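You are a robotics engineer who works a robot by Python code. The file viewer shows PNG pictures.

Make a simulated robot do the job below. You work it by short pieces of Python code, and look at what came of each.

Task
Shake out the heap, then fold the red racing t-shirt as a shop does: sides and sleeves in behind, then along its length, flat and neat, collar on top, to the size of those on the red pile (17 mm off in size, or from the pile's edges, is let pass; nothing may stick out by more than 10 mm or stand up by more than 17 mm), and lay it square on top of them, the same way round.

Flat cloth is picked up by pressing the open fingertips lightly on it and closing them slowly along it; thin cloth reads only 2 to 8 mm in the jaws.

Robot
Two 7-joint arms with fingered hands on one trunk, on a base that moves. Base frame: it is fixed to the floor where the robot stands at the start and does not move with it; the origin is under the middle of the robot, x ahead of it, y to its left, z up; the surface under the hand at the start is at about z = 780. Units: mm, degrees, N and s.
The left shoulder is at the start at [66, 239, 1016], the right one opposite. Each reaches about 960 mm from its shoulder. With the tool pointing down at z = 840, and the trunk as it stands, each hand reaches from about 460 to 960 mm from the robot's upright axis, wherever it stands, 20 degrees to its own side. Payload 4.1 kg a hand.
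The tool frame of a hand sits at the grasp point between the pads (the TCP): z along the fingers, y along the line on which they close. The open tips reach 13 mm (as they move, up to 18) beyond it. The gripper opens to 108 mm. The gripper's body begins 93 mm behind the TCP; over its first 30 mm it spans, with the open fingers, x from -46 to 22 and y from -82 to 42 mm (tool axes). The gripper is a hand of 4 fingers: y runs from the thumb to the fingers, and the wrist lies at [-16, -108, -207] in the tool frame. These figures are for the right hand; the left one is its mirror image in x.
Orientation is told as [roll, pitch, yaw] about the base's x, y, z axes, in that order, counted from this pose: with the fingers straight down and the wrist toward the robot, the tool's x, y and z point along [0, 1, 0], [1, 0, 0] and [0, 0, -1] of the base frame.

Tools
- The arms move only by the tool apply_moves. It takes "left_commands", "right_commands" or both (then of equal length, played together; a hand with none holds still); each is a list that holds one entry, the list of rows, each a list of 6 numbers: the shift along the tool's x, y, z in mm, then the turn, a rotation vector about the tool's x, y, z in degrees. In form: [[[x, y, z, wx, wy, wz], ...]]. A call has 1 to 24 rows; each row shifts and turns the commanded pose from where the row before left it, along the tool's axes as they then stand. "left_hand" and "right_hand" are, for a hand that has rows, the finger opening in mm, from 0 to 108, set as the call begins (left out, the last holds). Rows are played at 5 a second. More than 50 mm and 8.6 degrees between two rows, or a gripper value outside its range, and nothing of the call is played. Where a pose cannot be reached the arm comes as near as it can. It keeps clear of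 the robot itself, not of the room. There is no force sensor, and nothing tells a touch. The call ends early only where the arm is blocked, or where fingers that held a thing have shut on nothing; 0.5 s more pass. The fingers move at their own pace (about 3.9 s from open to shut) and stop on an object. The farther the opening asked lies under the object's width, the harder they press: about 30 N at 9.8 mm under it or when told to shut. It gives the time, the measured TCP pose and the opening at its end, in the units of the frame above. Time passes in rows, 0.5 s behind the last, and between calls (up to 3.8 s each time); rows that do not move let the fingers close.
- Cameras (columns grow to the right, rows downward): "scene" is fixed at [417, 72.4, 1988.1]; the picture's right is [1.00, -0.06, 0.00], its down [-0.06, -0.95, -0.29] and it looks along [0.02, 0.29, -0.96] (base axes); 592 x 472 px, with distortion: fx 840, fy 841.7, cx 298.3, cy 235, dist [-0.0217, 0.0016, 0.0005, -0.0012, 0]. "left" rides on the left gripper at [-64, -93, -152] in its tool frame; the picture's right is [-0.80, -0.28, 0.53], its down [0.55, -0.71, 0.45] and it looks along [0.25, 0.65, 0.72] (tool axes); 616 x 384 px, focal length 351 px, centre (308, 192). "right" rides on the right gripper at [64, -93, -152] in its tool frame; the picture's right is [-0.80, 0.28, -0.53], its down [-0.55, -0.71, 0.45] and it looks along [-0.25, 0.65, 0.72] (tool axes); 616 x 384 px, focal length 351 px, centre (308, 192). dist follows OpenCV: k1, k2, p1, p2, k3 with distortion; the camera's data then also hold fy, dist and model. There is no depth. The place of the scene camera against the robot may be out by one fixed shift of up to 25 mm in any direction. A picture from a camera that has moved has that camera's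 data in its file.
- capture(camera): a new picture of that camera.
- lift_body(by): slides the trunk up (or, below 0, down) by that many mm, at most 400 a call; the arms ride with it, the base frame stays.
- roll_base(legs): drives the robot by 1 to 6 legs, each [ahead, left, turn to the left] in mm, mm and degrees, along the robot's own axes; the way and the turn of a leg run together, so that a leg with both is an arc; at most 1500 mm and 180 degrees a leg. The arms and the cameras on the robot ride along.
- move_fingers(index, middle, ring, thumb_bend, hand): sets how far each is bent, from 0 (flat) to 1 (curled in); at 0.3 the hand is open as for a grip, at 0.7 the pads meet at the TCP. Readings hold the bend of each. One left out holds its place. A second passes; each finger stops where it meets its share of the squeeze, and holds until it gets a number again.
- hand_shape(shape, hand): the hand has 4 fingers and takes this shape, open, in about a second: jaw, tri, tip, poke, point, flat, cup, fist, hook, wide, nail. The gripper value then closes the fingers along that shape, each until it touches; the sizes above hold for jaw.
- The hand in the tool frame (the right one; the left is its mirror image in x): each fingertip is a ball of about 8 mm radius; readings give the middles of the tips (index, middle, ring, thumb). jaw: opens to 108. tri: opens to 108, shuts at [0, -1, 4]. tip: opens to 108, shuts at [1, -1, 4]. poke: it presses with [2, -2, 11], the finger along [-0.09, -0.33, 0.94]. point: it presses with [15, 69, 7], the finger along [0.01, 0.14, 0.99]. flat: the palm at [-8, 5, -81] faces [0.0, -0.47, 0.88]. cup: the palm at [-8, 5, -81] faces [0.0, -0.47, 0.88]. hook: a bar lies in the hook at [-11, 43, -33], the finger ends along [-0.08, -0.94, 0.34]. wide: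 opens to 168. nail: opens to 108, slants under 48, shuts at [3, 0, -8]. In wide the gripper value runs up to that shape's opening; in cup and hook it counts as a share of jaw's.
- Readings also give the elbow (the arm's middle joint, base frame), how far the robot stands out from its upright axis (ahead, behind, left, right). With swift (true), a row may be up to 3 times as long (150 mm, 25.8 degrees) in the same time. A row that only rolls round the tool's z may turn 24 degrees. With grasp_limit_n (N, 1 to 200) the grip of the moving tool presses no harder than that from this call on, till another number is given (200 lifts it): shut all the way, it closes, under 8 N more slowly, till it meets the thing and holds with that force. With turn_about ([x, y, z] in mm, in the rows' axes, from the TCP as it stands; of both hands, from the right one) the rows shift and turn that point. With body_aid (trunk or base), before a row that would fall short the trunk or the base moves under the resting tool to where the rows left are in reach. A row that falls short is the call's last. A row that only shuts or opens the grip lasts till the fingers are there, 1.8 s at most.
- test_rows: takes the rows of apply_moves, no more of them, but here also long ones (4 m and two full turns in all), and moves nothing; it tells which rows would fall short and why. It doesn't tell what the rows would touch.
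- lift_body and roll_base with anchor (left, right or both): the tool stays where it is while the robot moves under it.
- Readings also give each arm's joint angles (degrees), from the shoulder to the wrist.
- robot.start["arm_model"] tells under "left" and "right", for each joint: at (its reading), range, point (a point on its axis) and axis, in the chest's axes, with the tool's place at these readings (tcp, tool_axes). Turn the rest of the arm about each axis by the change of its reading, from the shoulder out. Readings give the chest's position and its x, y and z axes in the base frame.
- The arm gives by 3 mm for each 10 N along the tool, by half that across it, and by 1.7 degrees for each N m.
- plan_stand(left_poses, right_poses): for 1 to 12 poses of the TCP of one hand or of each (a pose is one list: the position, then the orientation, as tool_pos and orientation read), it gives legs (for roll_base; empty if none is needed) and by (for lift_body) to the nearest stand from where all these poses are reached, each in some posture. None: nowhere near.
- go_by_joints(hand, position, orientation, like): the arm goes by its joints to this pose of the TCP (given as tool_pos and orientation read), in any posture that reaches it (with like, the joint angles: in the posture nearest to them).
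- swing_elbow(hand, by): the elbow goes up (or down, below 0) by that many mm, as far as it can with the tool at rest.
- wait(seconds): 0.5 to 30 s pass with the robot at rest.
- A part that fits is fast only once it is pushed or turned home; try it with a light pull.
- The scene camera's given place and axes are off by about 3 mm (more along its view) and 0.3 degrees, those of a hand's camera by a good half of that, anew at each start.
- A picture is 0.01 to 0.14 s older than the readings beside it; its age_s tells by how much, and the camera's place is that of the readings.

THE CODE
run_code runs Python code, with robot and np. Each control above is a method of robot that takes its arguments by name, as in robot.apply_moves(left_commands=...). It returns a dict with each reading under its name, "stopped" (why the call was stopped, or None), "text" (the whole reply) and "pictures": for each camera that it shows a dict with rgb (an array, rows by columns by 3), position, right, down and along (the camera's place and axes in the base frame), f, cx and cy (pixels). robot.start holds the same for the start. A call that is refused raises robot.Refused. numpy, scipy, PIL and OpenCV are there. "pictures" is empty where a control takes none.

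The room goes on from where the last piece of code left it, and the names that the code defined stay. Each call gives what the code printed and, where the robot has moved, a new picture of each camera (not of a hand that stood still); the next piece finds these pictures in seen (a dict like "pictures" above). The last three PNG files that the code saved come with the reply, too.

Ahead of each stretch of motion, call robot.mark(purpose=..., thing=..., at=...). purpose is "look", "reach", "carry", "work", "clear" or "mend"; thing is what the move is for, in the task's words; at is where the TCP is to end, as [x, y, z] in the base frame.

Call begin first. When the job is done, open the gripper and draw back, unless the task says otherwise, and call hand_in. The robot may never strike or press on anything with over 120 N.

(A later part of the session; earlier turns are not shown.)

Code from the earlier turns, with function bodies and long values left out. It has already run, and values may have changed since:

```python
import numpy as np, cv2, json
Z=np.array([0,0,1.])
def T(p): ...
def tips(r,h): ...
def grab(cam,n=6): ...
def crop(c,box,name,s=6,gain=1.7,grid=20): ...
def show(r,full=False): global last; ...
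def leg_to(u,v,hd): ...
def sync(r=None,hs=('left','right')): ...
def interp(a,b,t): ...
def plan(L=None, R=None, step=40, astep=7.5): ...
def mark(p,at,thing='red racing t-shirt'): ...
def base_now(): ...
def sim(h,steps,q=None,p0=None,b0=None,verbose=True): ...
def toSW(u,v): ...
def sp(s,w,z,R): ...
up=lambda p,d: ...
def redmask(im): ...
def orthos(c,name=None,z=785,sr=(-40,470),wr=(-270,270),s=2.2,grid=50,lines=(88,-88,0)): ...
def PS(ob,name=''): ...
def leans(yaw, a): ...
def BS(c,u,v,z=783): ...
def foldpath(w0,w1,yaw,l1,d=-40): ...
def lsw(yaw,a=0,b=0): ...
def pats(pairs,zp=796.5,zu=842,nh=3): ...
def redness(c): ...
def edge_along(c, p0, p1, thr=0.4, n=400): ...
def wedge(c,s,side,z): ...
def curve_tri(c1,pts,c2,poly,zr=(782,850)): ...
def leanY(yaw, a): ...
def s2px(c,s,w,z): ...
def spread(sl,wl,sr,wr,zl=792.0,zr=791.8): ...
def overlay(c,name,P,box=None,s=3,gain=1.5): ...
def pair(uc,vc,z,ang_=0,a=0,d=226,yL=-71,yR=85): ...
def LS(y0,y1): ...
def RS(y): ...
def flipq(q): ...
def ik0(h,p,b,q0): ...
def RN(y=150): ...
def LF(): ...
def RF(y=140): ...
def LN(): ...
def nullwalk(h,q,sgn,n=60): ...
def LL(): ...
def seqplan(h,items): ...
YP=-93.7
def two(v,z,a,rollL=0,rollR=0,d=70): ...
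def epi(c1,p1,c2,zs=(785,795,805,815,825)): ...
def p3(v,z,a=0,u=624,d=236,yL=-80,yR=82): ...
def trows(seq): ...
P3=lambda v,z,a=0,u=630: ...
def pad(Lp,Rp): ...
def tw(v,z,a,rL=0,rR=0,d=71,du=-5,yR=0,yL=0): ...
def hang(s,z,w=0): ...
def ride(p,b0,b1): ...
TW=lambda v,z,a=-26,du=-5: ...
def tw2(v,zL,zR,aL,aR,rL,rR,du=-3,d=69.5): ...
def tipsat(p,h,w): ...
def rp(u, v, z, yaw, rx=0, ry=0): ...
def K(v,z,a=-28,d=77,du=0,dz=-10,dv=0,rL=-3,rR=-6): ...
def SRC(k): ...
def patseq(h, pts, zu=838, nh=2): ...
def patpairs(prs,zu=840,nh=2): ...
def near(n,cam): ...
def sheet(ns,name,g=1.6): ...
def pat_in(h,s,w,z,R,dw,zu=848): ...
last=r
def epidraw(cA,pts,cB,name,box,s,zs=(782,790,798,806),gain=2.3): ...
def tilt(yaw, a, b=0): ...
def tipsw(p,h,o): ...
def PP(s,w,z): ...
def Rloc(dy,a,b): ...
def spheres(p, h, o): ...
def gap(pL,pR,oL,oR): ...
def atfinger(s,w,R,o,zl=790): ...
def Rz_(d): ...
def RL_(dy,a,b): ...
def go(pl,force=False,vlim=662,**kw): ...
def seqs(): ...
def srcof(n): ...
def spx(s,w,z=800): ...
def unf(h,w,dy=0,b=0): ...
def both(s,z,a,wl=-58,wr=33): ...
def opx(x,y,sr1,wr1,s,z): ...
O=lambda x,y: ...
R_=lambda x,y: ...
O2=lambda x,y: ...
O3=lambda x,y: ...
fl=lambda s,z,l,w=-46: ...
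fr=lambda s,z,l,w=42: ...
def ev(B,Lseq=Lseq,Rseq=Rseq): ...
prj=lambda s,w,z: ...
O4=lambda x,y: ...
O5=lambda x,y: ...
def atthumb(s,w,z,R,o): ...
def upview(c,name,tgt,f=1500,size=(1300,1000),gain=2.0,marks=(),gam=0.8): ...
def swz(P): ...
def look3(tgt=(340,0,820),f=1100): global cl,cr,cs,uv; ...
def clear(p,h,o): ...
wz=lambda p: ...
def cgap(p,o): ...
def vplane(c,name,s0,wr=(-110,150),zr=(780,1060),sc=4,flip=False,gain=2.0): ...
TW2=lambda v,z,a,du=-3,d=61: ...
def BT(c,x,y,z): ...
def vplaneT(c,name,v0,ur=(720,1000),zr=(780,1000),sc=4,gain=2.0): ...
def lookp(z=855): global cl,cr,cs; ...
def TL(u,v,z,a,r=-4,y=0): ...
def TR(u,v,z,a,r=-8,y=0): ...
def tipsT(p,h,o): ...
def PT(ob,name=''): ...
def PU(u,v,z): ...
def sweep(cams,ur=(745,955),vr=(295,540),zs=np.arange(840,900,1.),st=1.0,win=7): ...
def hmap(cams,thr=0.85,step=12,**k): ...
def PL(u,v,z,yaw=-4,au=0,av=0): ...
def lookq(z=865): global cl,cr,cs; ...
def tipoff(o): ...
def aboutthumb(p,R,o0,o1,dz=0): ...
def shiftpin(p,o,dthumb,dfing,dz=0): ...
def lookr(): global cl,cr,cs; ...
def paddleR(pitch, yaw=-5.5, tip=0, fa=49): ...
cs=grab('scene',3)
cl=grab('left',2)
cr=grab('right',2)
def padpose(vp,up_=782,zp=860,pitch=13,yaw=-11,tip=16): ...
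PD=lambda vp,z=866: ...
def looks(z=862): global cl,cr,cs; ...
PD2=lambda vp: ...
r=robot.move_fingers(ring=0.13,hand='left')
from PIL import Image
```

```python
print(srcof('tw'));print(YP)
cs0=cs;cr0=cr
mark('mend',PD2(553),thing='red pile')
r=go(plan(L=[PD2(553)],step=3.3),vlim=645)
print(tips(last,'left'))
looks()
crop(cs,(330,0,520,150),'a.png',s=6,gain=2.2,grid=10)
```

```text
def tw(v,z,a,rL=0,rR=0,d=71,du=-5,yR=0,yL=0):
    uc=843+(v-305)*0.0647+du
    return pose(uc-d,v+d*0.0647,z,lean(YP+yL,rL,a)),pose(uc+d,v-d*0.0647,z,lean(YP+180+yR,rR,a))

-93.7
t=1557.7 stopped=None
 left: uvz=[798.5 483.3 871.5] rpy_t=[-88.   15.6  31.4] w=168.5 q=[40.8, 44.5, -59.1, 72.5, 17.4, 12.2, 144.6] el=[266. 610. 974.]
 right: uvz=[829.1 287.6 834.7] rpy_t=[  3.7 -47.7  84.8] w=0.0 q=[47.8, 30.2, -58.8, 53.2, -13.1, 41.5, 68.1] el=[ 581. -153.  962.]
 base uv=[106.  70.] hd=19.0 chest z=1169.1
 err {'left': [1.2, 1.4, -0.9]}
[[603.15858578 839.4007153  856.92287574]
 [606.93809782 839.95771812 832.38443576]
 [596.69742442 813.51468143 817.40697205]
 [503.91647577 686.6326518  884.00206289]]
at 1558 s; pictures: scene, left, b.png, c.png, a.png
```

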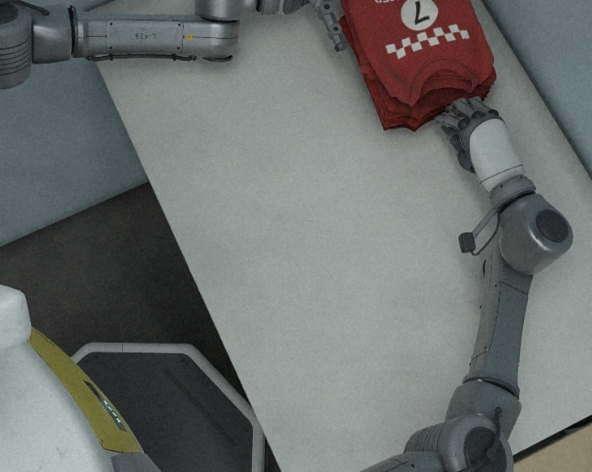

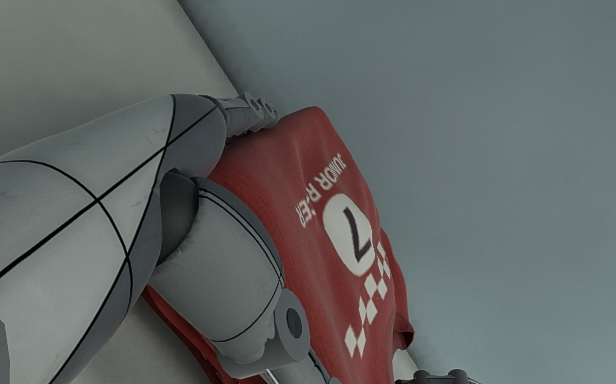

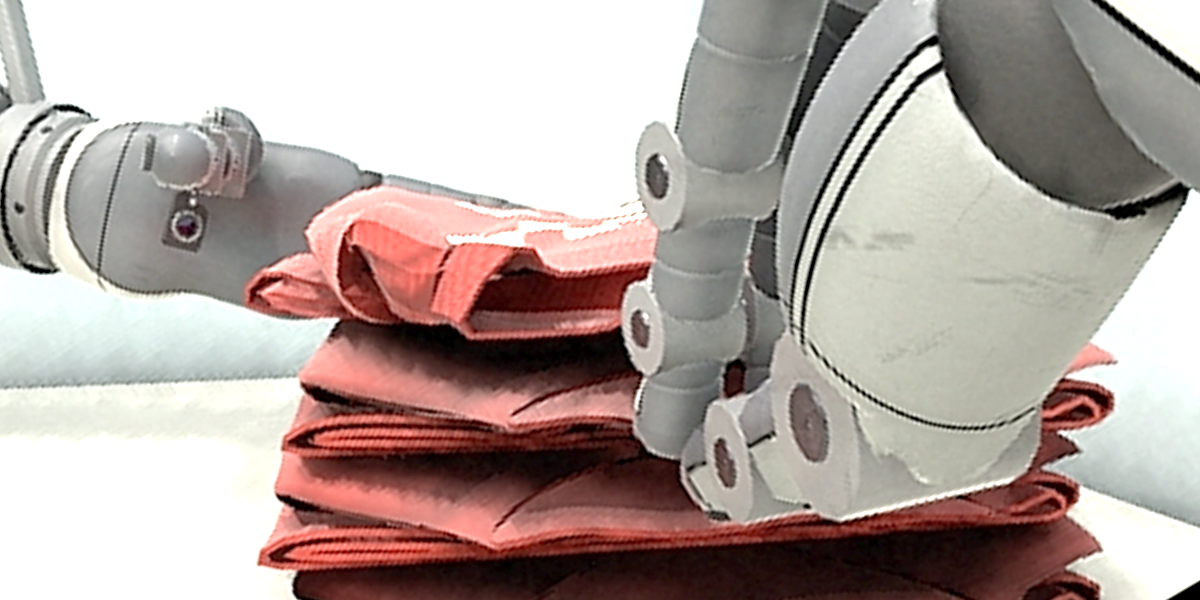

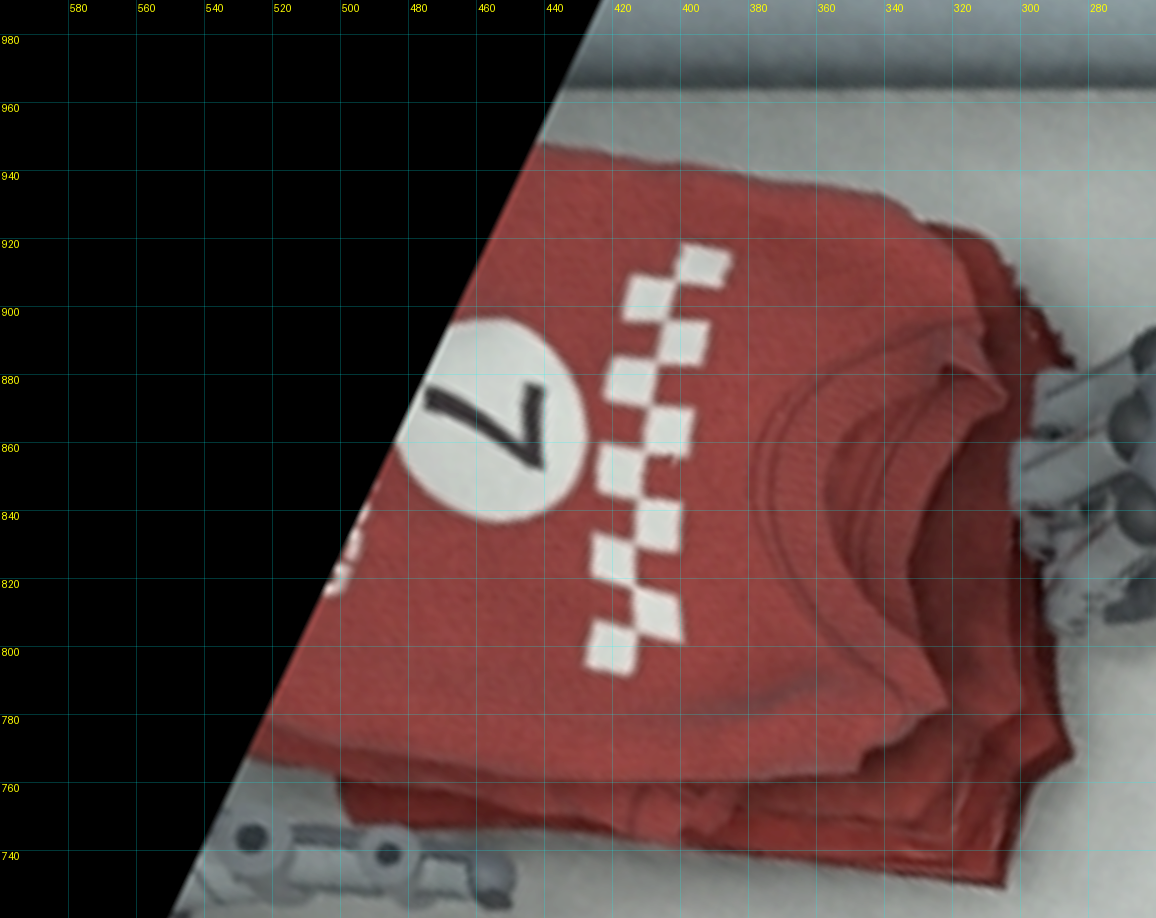

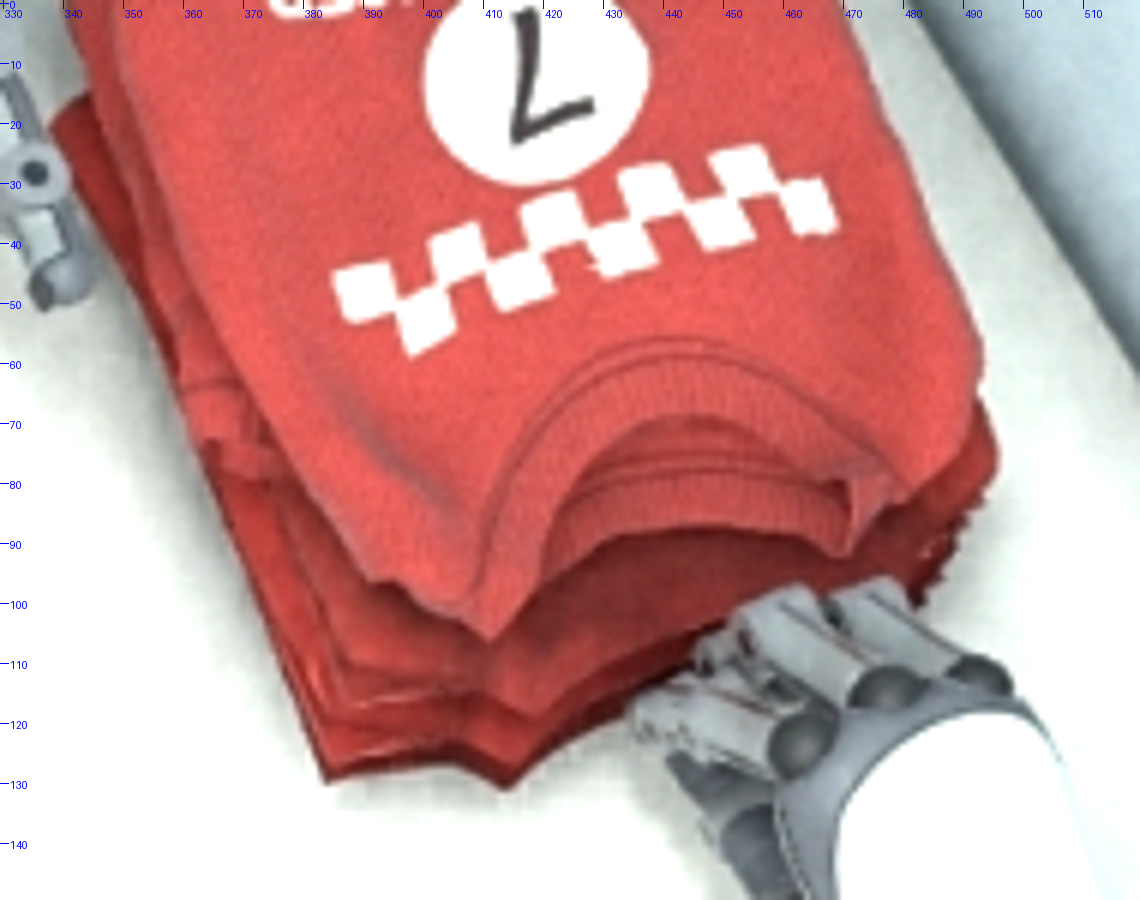

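```python
import re
import linecache
def two(vL,vR,z,aL=0,aR=0,uL=778,uR=905,rL=-8,rR=-8,yL=0,yR=0):
    return TL(uL,vL,z,aL,rL,yL),TR(uR,vR,z,aR,rR,yR)
top=up(PD2(562),75)
hov=TL(790,440,950,-10,-10,14)
m=interp(top,hov,.5);m=(m[0]+Z*15,m[1])
seq=[two(340,335,890,-5,-5),two(340,335,856,-5,-5),two(380,375,940,-15,-15,uL=780,uR=908),two(490,485,1020,-30,-30,uL=787,uR=914),two(500,495,940,-20,-20,uL=788,uR=915),two(410,405,865,-10,-10,uL=782,uR=910)]
for b in [(106,70,19,1169),(107,140,22,1169),(107,208,22,1169)]:
    print('base',b)
    sim('left',[(top,None),(m,None),(hov,None),(hov,b)]+[(s[0],None) for s in seq])
    sim('right',[(TR(860,270,900,-35,-4),None),(TR(900,300,920,-15,-8),b)]+[(s[1],None) for s in seq])
print([gap(s[0],s[1],50,50) for s in seq])
```

```text
base (106, 70, 19, 1169)
  l [797. 491. 947.] q [ 46.  51. -61.  80.  19.   8. 150.] el [ 264.  638. 1022.] vmax 638 marg 22 err 0.0
  l [794. 465. 964.] q [ 73.  42. -90.  39.  -4.  61. 123.] el [ 387.  585. 1123.] vmax 640 marg 23 err 0.0
  l [790. 440. 950.] q [  89.   40. -102.   49.  -35.   60.   86.] el [ 421.  552. 1218.] vmax 576 marg 31 err 0.0
  l [790. 440. 950.] q [  89.   40. -102.   49.  -35.   60.   86.] el [ 421.  552. 1218.] vmax 552 marg 45 err 0.0
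  l [778. 340. 890.] q [  86.   30. -101.   46.  -34.   64.   79.] el [ 453.  504. 1175.] vmax 539 marg 44 err 0.0
  l [778. 340. 856.] q [  83.   28. -102.   43.  -34.   63.   77.] el [ 454.  498. 1153.] vmax 498 marg 41 err 0.0
  l [780. 380. 940.] q [  93.   32. -106.   46.  -39.   67.   83.] el [ 452.  503. 1226.] vmax 503 marg 41 err 0.0
  l [ 787.  490. 1020.] q [ 100.   34. -113.   37.  -44.   77.   80.] el [ 446.  499. 1273.] vmax 504 marg 34 err 0.0
  l [788. 500. 940.] q [  90.   33. -109.   30.  -38.   76.   71.] el [ 448.  512. 1206.] vmax 512 marg 28 err 0.0
  l [782. 410. 865.] q [  84.   30. -104.   38.  -35.   67.   73.] el [ 450.  508. 1161.] vmax 514 marg 32 err 0.0
  r [860. 270. 900.] q [ 60.  39. -70.  59. -20.  34.  84.] el [ 623. -175. 1048.] vmax -165 marg 54 err 0.0
  r [900. 300. 920.] q [ 78.  34. -90.  44. -28.  38. 102.] el [ 647.  -93. 1137.] vmax -93 marg 42 err 0.0
  r [905. 335. 890.] q [ 82.  20. -99.  22. -29.  47. 106.] el [ 627.   -0. 1127.] vmax 0 marg 20 err 0.0
  r [905. 335. 856.] q [ 79.  15. -99.  15. -26.  48. 101.] el [ 615.   17. 1098.] vmax 17 marg 13 err 0.0
  r [908. 375. 940.] q [ 82.  17. -93.  18. -22.  47. 100.] el [ 621.   17. 1128.] vmax 17 marg 16 err 0.0
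  r [ 914.  485. 1020.] q [  93.    7. -147.   21.   63.   42.   77.] el [ 597.   76. 1164.] vmax 76 marg 0 err 22.5
  r [915. 495. 940.] q [  90.    5. -147.   20.   52.   36.   81.] el [ 589.   83. 1138.] vmax 83 marg 0 err 42.9
  r [910. 405. 865.] q [  85.    8. -147.   18.   36.   41.   88.] el [ 601.   53. 1110.] vmax 73 marg 0 err 33.6
base (107, 140, 22, 1169)
  l [797. 491. 947.] q [ 46.  51. -61.  80.  19.   8. 150.] el [ 264.  638. 1022.] vmax 638 marg 22 err 0.0
  l [794. 465. 964.] q [ 73.  42. -90.  39.  -4.  61. 123.] el [ 387.  585. 1123.] vmax 640 marg 23 err 0.0
  l [790. 440. 950.] q [  89.   40. -102.   49.  -35.   60.   86.] el [ 421.  552. 1218.] vmax 576 marg 31 err 0.0
  l [790. 440. 950.] q [  93.   32. -103.   51.  -36.   56.   93.] el [ 429.  592. 1223.] vmax 592 marg 44 err 0.0
  l [778. 340. 890.] q [  88.   21. -102.   44.  -34.   61.   83.] el [ 460.  532. 1173.] vmax 576 marg 42 err 0.0
  l [778. 340. 856.] q [  86.   19. -102.   41.  -34.   60.   81.] el [ 461.  526. 1150.] vmax 526 marg 39 err 0.0
  l [780. 380. 940.] q [  96.   23. -106.   45.  -38.   65.   88.] el [ 459.  532. 1225.] vmax 532 marg 41 err 0.0
  l [ 787.  490. 1020.] q [ 103.   26. -113.   37.  -43.   76.   85.] el [ 450.  533. 1277.] vmax 535 marg 34 err 0.0
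  l [788. 500. 940.] q [  93.   26. -109.   34.  -38.   73.   78.] el [ 450.  556. 1214.] vmax 556 marg 32 err 0.0
  l [782. 410. 865.] q [  87.   22. -105.   38.  -35.   64.   79.] el [ 455.  543. 1162.] vmax 554 marg 34 err 0.0
  r [860. 270. 900.] q [ 60.  39. -70.  59. -20.  34.  84.] el [ 623. -175. 1048.] vmax -165 marg 54 err 0.0
  r [900. 300. 920.] q [ 74.  49. -87.  59. -30.  35. 102.] el [ 656.  -99. 1147.] vmax -99 marg 57 err 0.0
  r [905. 335. 890.] q [ 80.  39. -97.  48. -34.  38. 109.] el [ 661.  -29. 1157.] vmax -29 marg 46 err 0.0
  r [905. 335. 856.] q [ 77.  37. -96.  45. -34.  37. 106.] el [ 658.  -23. 1133.] vmax -23 marg 43 err 0.0
  r [908. 375. 940.] q [ 79.  38. -89.  47. -29.  38. 105.] el [ 660.  -24. 1151.] vmax -24 marg 44 err 0.0
  r [ 914.  485. 1020.] q [ 81.  24. -80.  28. -18.  42.  95.] el [ 642.   72. 1138.] vmax 72 marg 26 err 0.0
  r [915. 495. 940.] q [  87.   13. -143.   18.   43.   45.   84.] el [ 617.  129. 1132.] vmax 129 marg 4 err 0.4
  r [910. 405. 865.] q [  91.   26. -137.   47.   36.   32.   74.] el [ 647.   65. 1183.] vmax 100 marg 10 err 0.0
base (107, 208, 22, 1169)
  l [797. 491. 947.] q [ 46.  51. -61.  80.  19.   8. 150.] el [ 264.  638. 1022.] vmax 638 marg 22 err 0.0
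  l [794. 465. 964.] q [ 73.  42. -90.  39.  -4.  61. 123.] el [ 387.  585. 1123.] vmax 640 marg 23 err 0.0
  l [790. 440. 950.] q [  89.   40. -102.   49.  -35.   60.   86.] el [ 421.  552. 1218.] vmax 576 marg 31 err 0.0
  l [790. 440. 950.] q [  95.   28. -104.   54.  -38.   52.  100.] el [ 444.  632. 1232.] vmax 632 marg 43 err 0.0
  l [778. 340. 890.] q [  90.   15. -102.   44.  -34.   58.   89.] el [ 473.  563. 1174.] vmax 613 marg 38 err 0.0
  l [778. 340. 856.] q [  87.   13. -103.   41.  -35.   57.   87.] el [ 473.  557. 1151.] vmax 557 marg 36 err 0.0
  l [780. 380. 940.] q [  98.   17. -106.   45.  -38.   63.   94.] el [ 472.  563. 1228.] vmax 563 marg 39 err 0.0
  l [ 787.  490. 1020.] q [ 106.   22. -113.   40.  -42.   74.   92.] el [ 459.  571. 1285.] vmax 571 marg 34 err 0.0
  l [788. 500. 940.] q [  96.   23. -109.   40.  -39.   68.   85.] el [ 458.  602. 1225.] vmax 602 marg 36 err 0.0
  l [782. 410. 865.] q [  89.   18. -105.   41.  -36.   60.   85.] el [ 467.  582. 1166.] vmax 598 marg 39 err 0.0
  r [860. 270. 900.] q [ 60.  39. -70.  59. -20.  34.  84.] el [ 623. -175. 1048.] vmax -165 marg 54 err 0.0
  r [900. 300. 920.] q [ 70.  57. -85.  64. -30.  37.  99.] el [ 644.  -86. 1149.] vmax -86 marg 59 err 0.0
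  r [905. 335. 890.] q [ 77.  49. -95.  56. -36.  38. 108.] el [ 658.  -24. 1163.] vmax -24 marg 52 err 0.0
  r [905. 335. 856.] q [ 74.  47. -94.  54. -35.  37. 105.] el [ 657.  -19. 1140.] vmax -19 marg 52 err 0.0
  r [908. 375. 940.] q [ 76.  48. -87.  56. -31.  38. 103.] el [ 658.  -21. 1156.] vmax -21 marg 53 err 0.0
  r [ 914.  485. 1020.] q [ 77.  37. -77.  45. -23.  38.  97.] el [ 659.   54. 1141.] vmax 54 marg 43 err 0.0
  r [915. 495. 940.] q [ 77.  29. -85.  35. -25.  40.  98.] el [ 650.   98. 1124.] vmax 98 marg 33 err 0.0
  r [910. 405. 865.] q [ 74.  38. -91.  45. -31.  37. 102.] el [ 657.   34. 1120.] vmax 73 marg 37 err 0.0
[(43, 20, 33), (43, 20, 33), (45, 20, 33), (47, 20, 33), (46, 20, 33), (44, 20, 33)]
at 1558 s; pictures: none, as the robot has not moved
```

```python
r=go(plan(L=[PD2(549)],step=2.1),vlim=645,quiet=True)
top=up(PD2(563),80)
hovL=TL(780,370,935,-8,-8,4);hovR=TR(900,305,925,-15,-8)
m=interp(top,hovL,.45);m=(m[0]+Z*22,m[1])
sim('left',[(PD2(562),None),(top,None),(m,None),(hovL,None),(hovL,(107,190,22,1169))])
print(gap(hovL,hovR,50,50))
mark('clear',top,thing='red pile')
r=go(plan(L=[PD2(563),top],R=[TR(828,276,836,-48,0),TR(850,268,880,-42,-2)],step=[14,27]),vlim=646,quiet=True)
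mark('reach',hovL,thing='shoulders of the red racing t-shirt')
r=go(plan(L=[m,hovL],R=[TR(880,280,910,-28,-6),hovR],step=30),vlim=646,lw=46,rw=46)
lookr()
```

```text
l [797. 491. 872.] q [ 42.  44. -61.  70.  18.  14. 145.] el [270. 610. 979.] vmax 610 marg 27 err 0.0
  l [797. 492. 952.] q [ 46.  52. -62.  80.  19.   8. 151.] el [ 264.  640. 1026.] vmax 640 marg 21 err 0.0
  l [790. 437. 967.] q [ 70.  41. -87.  41.  -2.  62. 125.] el [ 386.  583. 1108.] vmax 640 marg 23 err 0.0
  l [780. 370. 935.] q [  90.   34. -102.   48.  -35.   64.   84.] el [ 443.  520. 1209.] vmax 571 marg 29 err 0.0
  l [780. 370. 935.] q [  94.   22. -103.   48.  -36.   59.   93.] el [ 462.  577. 1212.] vmax 577 marg 44 err 0.0
(54, 19, 5)
t=1565.5 stopped=None
 left: uvz=[781.7 370.1 934.7] rpy_t=[  8.2   8.1 -89.2] w=0.0 q=[90.1, 35.5, -100.7, 50.3, -37.3, 63.7, 85.2] el=[ 441.  525. 1212.]
 right: uvz=[900.5 304.7 925.7] rpy_t=[ -7.4 -15.4  87.3] w=44.6 q=[79.7, 34.8, -90.7, 46.8, -28.4, 36.2, 103.6] el=[ 649.  -97. 1147.]
 base uv=[106.  70.] hd=19.0 chest z=1168.8
 err {'left': [1.7, 0.1, -0.3], 'right': [0.5, -0.3, 0.7]}
at 1565 s; pictures: scene, right, left, a.png, b.png, c.png
```

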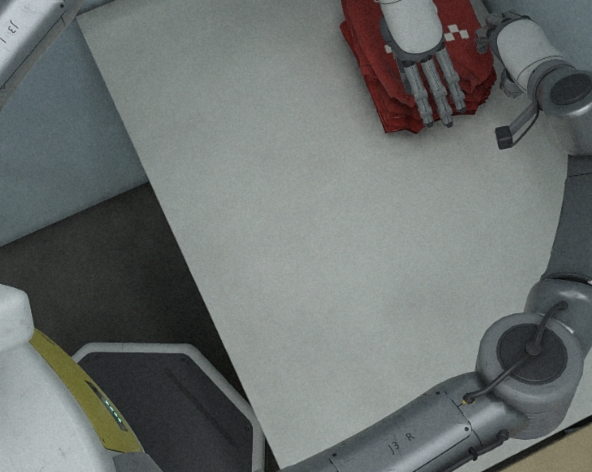

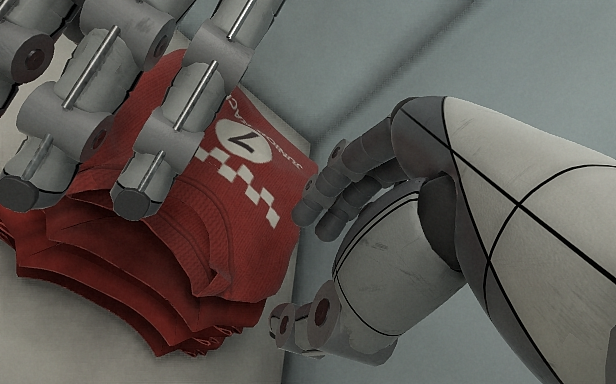

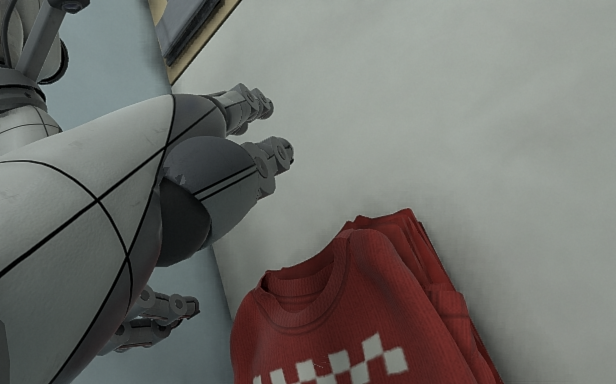

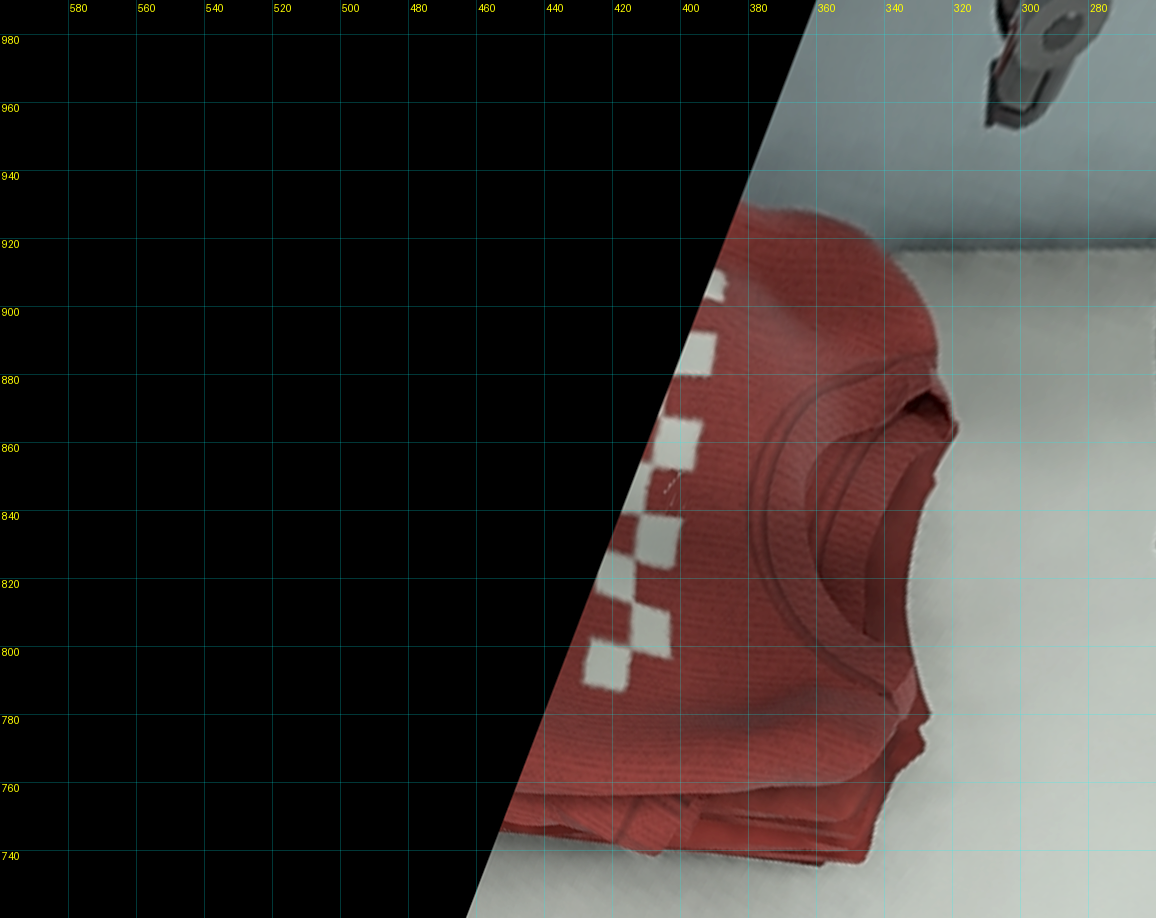

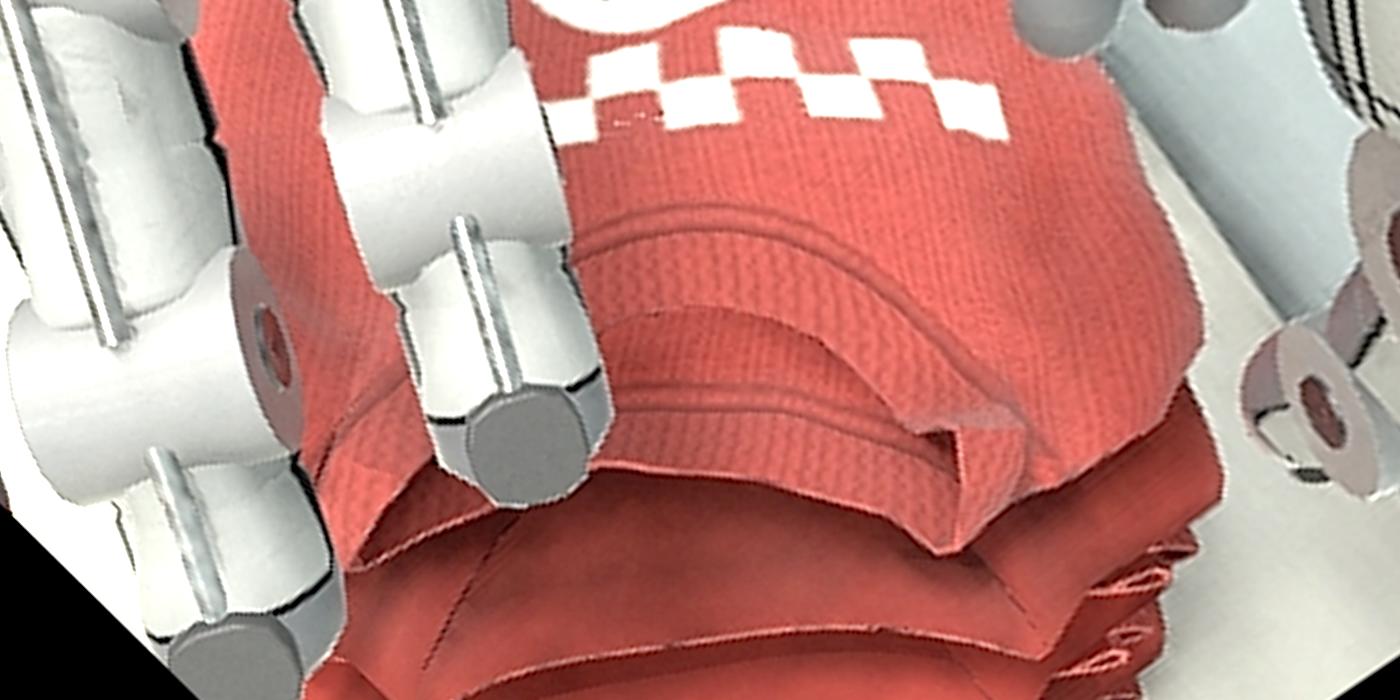

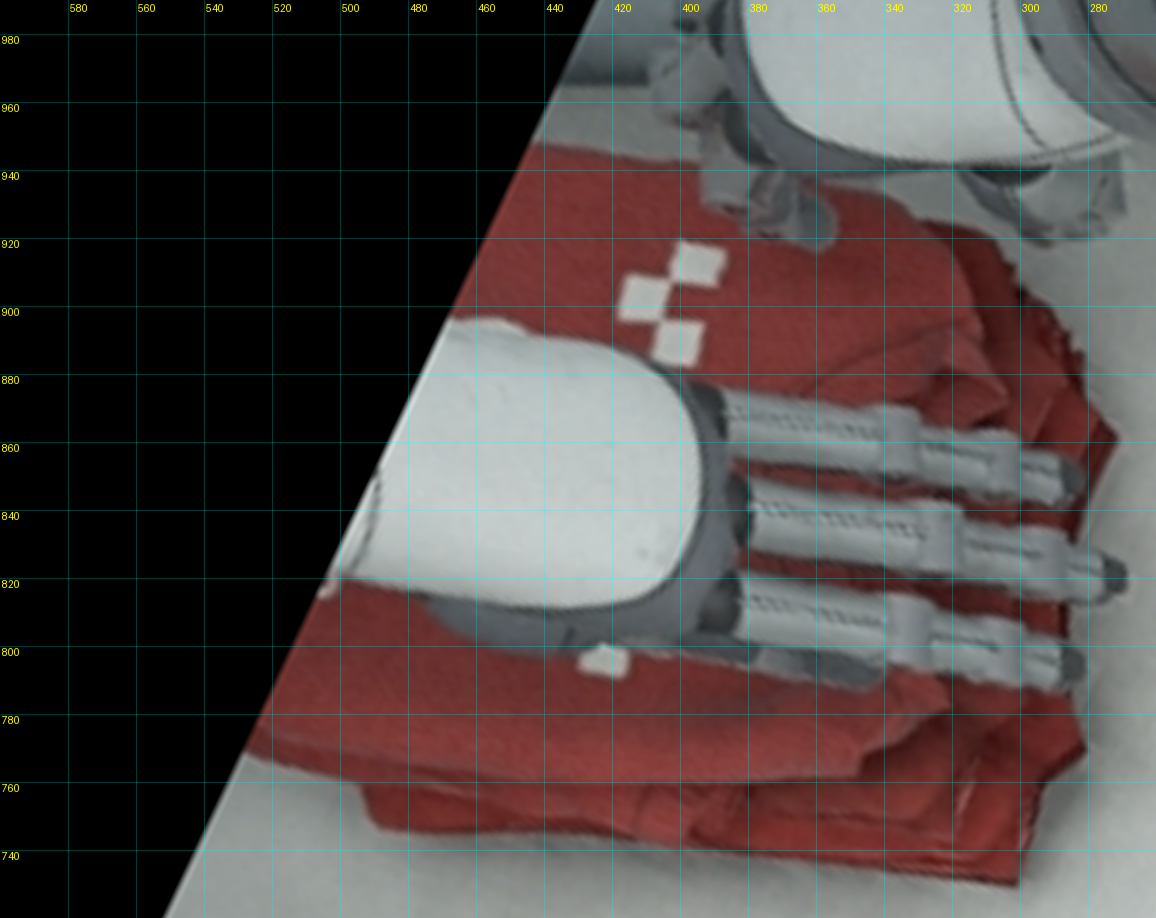

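```python
r=robot.hand_shape(shape='jaw',hand='left');last=r;print(r['left_fingertips'])
leg=leg_to(107,190,22);print(leg)
r=robot.roll_base(legs=[leg],anchor='both');last=r;show(r);sync()
lookr()
```

```text
[[-9.5, 63.7, 3.4], [9.2, 64.1, 3.9], [27.1, 68.1, -2.0], [5.8, -53.8, 4.5]]
[42.93763093864742, 112.2404784180991, 3.0000000000000004]
t=1569.4 stopped=None
 left: uvz=[781.8 368.8 934.4] rpy_t=[  8.2   7.9 -89.2] w=106.6 q=[94.0, 22.5, -100.5, 50.0, -38.4, 58.8, 94.7] el=[ 461.  582. 1213.]
 right: uvz=[900.3 304.  924.9] rpy_t=[ -7.3 -15.3  87.6] w=44.6 q=[73.0, 55.6, -86.8, 64.8, -30.0, 35.5, 100.5] el=[ 649.  -93. 1159.]
 base uv=[107. 191.] hd=22.0 chest z=1168.8
at 1569 s; pictures: scene, left, a.png, b.png, c.png
```

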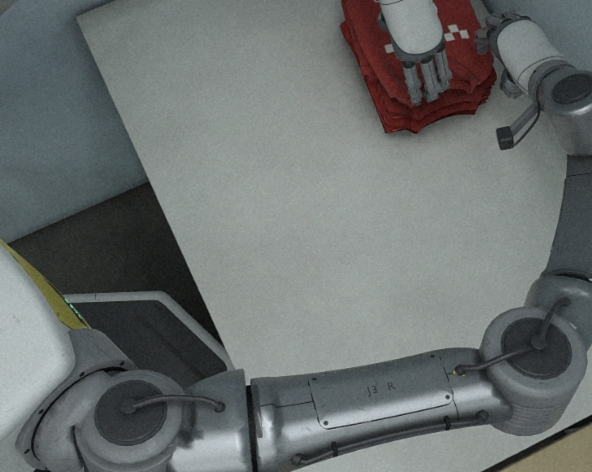

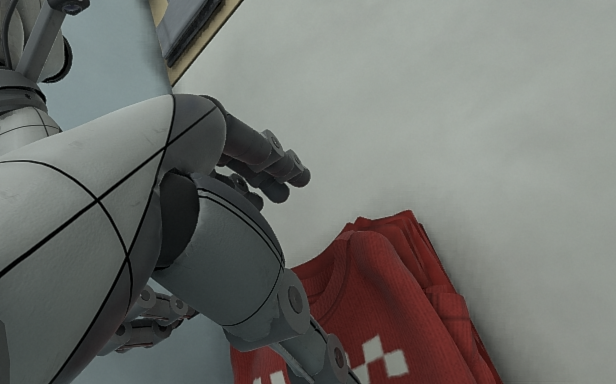

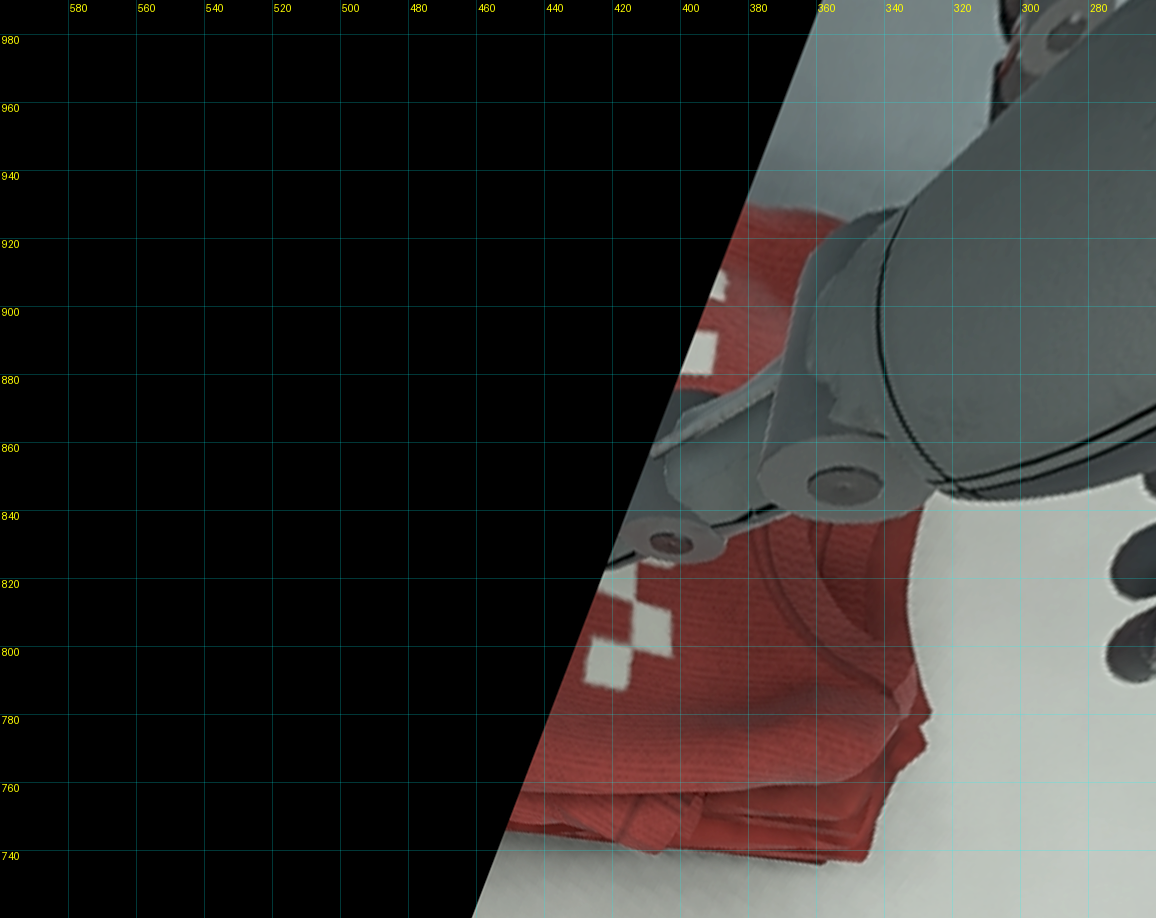

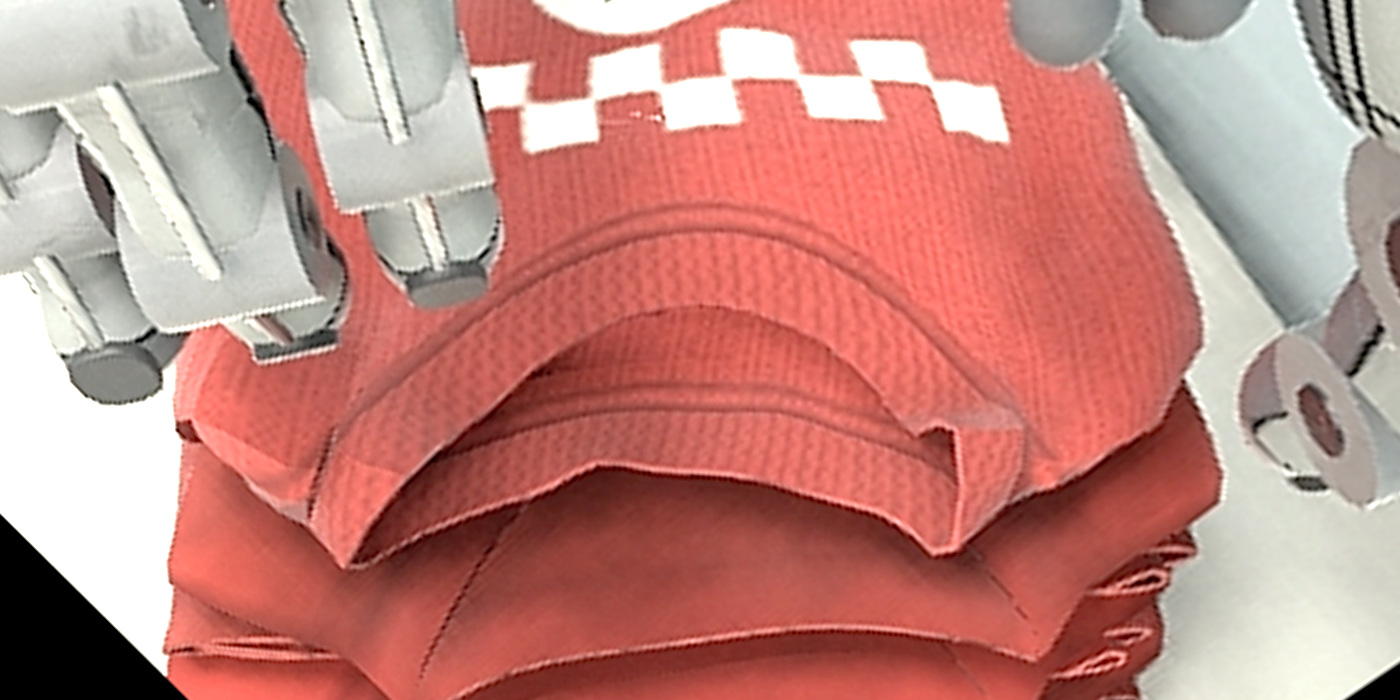

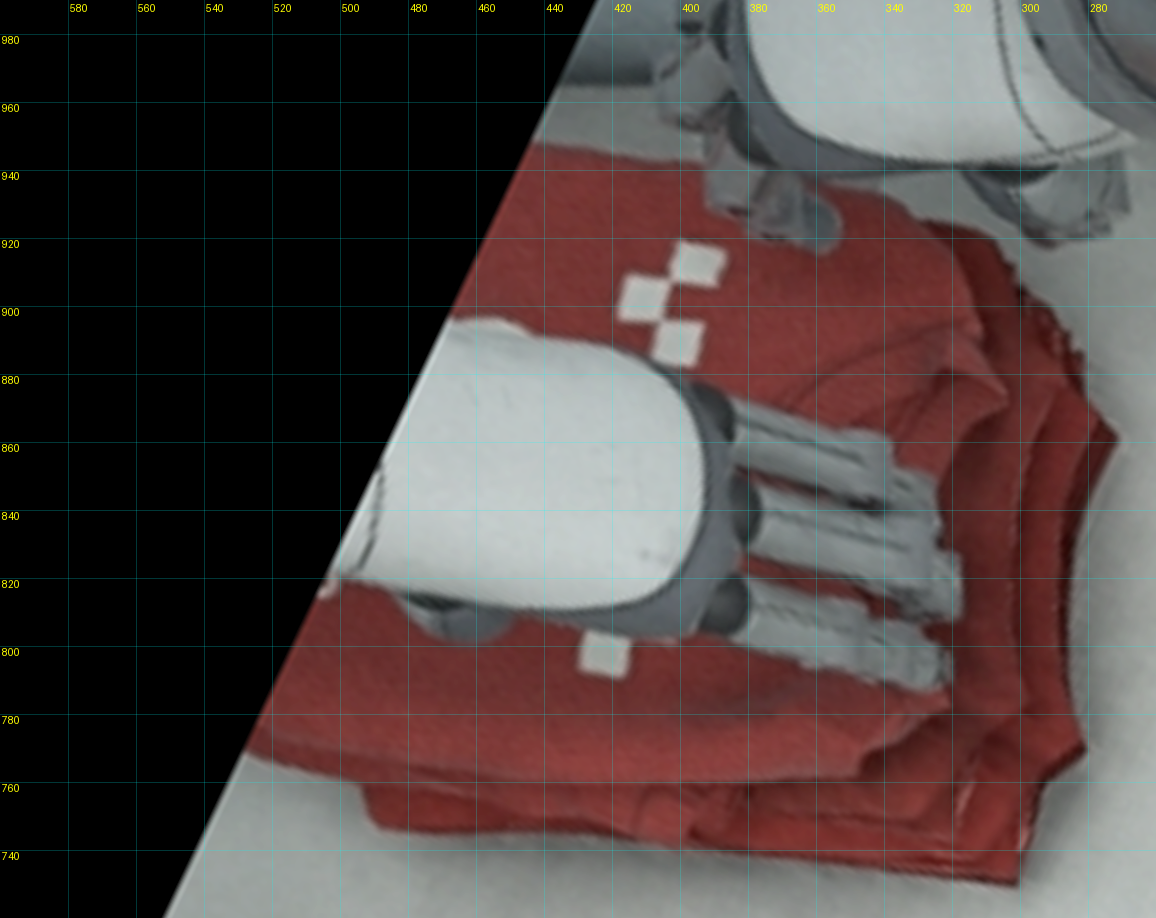

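```python
f=upview(cr,'b.png',PU(850,360,850),f=1500,size=(1400,700),gain=2.3)
for n,a,b in [('near tip',(347,568),(410.6,106)),('near corner',(182,432),(390.5,96)),('far tip',(945,552),(469.6,92)),('far neck',(1040,490),(479,83)),('far corner',(1198,357),(493,62)),('pile near tip',(425,690),(418,118.5)),('pile far tip',(1035,660),(478,99))]:
    PT([(cr,*f(*a)),(cs0,*b)],n)
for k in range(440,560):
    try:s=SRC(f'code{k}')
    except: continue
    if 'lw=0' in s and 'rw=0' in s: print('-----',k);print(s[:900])
```

```text
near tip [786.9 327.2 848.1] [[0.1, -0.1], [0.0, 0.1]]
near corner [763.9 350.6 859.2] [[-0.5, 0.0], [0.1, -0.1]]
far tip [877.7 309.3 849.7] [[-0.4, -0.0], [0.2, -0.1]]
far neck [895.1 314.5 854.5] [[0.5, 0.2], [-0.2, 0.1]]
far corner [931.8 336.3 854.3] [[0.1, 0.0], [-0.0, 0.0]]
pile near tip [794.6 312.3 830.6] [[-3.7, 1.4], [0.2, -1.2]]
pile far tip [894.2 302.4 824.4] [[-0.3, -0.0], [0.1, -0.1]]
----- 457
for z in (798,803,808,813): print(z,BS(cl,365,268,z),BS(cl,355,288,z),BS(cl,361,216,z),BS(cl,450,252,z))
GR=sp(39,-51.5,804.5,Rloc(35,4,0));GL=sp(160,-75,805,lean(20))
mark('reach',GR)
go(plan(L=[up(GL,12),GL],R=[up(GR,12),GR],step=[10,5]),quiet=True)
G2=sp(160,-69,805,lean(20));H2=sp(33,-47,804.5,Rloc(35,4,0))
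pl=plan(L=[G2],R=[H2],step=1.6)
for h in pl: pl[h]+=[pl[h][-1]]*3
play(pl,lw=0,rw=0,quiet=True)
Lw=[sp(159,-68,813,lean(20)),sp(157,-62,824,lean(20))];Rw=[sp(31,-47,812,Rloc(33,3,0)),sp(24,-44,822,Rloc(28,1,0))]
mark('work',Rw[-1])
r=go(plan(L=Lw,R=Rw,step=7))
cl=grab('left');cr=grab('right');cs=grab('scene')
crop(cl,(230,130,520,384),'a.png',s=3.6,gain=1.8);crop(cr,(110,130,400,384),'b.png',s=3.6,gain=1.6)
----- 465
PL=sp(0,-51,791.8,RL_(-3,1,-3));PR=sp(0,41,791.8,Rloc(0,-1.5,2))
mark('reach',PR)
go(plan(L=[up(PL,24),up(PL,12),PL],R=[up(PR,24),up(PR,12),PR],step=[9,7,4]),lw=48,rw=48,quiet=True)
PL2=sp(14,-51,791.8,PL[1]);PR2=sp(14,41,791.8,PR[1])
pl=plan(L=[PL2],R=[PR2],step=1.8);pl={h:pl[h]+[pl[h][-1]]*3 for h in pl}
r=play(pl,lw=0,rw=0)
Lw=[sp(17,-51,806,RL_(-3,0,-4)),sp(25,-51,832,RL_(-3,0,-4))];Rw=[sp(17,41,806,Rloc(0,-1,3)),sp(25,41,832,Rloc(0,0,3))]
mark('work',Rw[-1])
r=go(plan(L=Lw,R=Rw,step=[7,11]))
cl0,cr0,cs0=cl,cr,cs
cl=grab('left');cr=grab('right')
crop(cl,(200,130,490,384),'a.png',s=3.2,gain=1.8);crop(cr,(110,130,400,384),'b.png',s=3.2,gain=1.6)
at 1569 s; pictures: b.png
```

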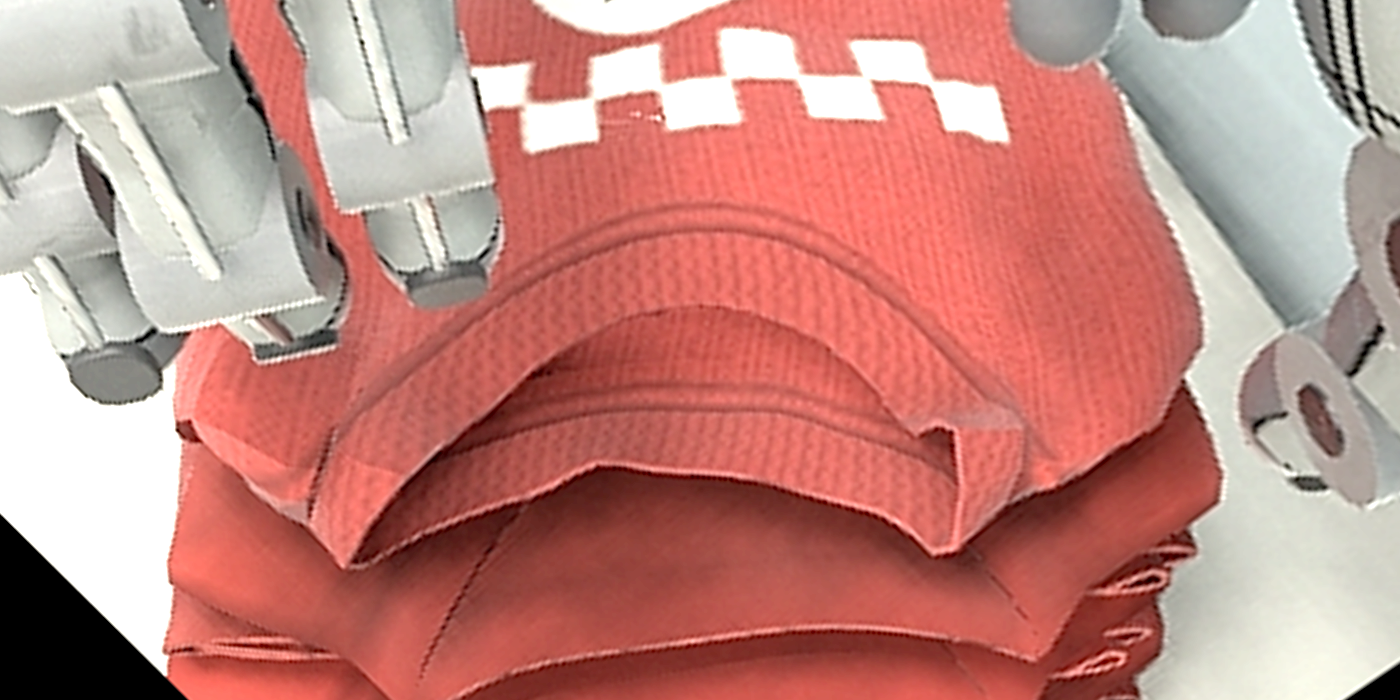

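```python
print(last['right_fingertips'],last['left_fingertips'])
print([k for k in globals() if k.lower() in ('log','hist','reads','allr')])
print(T(np.array(last['right_tool_pos'])))
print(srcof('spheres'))
```

```text
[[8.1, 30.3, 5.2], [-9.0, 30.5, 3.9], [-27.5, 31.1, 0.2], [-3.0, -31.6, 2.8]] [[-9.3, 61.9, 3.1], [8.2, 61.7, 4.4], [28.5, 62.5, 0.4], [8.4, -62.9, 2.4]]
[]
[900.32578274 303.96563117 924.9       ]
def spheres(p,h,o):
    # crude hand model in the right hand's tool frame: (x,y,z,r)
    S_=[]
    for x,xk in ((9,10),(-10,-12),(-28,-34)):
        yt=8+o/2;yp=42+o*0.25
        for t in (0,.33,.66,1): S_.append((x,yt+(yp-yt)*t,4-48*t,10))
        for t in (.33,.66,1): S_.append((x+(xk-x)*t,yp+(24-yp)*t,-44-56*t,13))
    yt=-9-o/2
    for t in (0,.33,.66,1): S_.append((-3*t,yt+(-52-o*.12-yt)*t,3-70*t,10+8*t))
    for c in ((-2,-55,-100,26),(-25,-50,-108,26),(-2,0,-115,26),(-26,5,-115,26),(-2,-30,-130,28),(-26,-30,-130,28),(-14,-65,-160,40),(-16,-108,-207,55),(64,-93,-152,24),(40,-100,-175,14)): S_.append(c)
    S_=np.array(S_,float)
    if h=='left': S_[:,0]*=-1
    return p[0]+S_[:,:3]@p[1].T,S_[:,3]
at 1569 s; pictures: none, as the robot has not moved
```

```python
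GL=TL(777,351.5,860.5,-4,-4);GR=TR(908,340,860.5,-8.4,-3)
print(gap(GL,GR,55,52),tipsT(GL,'left',55),tipsT(GR,'right',52))
sim('left',[(GL,None)]);sim('right',[(GR,None)])
mark('reach',GL,thing='shoulders of the red racing t-shirt')
r=go(plan(L=[up(GL,28),up(GL,10),GL],R=[up(GR,28),up(GR,10),GR],step=[9,7,4]),lw=55,rw=52,vlim=645)
print([T(x).round(1).tolist() for x in tips(r,'left')],[T(x).round(1).tolist() for x in tips(r,'right')])
def lookh(gl=1.8,gr=1.7):
    global cl,cr,cs
    cl=grab('left',4);cr=grab('right',4);cs=grab('scene',6)
    crop(cl,(150,60,616,384),'a.png',s=2.6,gain=gl);crop(cr,(0,60,466,384),'b.png',s=2.6,gain=gr)
    crop(cs,(330,0,540,160),'c.png',s=5,gain=1.9,grid=10)
lookh()
```

```text
(58, 28, 27) [[766.0, 318.0, 853.0], [785.0, 316.0, 855.0], [803.0, 314.0, 860.0], [782.0, 387.0, 861.0]] [[901.0, 374.0, 861.0], [920.0, 373.0, 862.0], [938.0, 372.0, 867.0], [909.0, 307.0, 853.0]]
  l [777. 351. 860.] q [  86.   13. -101.   34.  -34.   66.   84.] el [ 472.  540. 1140.] vmax 561 marg 32 err 0.0
  r [908. 340. 860.] q [ 74.  42. -93.  46. -28.  43. 101.] el [ 657.   -8. 1125.] vmax -8 marg 44 err 0.0
t=1573.0 stopped=None
 left: uvz=[776.2 353.4 860.4] rpy_t=[  3.7   4.2 -93.5] w=54.7 q=[86.3, 15.1, -100.3, 38.3, -35.2, 64.1, 85.7] el=[ 469.  552. 1147.]
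 right: uvz=[907.5 340.5 861.1] rpy_t=[-2.5 -8.5 86.6] w=52.6 q=[74.2, 43.3, -92.9, 48.5, -29.2, 41.8, 102.5] el=[ 658.  -16. 1131.]
 base uv=[107. 191.] hd=22.0 chest z=1168.8
 err {'left': [-0.8, 1.9, -0.1], 'right': [-0.5, 0.5, 0.6]}
[[765.3, 319.6, 853.1], [783.4, 318.5, 854.4], [800.7, 315.9, 859.2], [781.1, 388.4, 859.9]] [[900.8, 375.1, 861.6], [918.3, 374.6, 862.2], [938.2, 372.3, 867.2], [908.2, 305.4, 853.4]]
at 1573 s; pictures: scene, right, left, a.png, b.png, c.png
```

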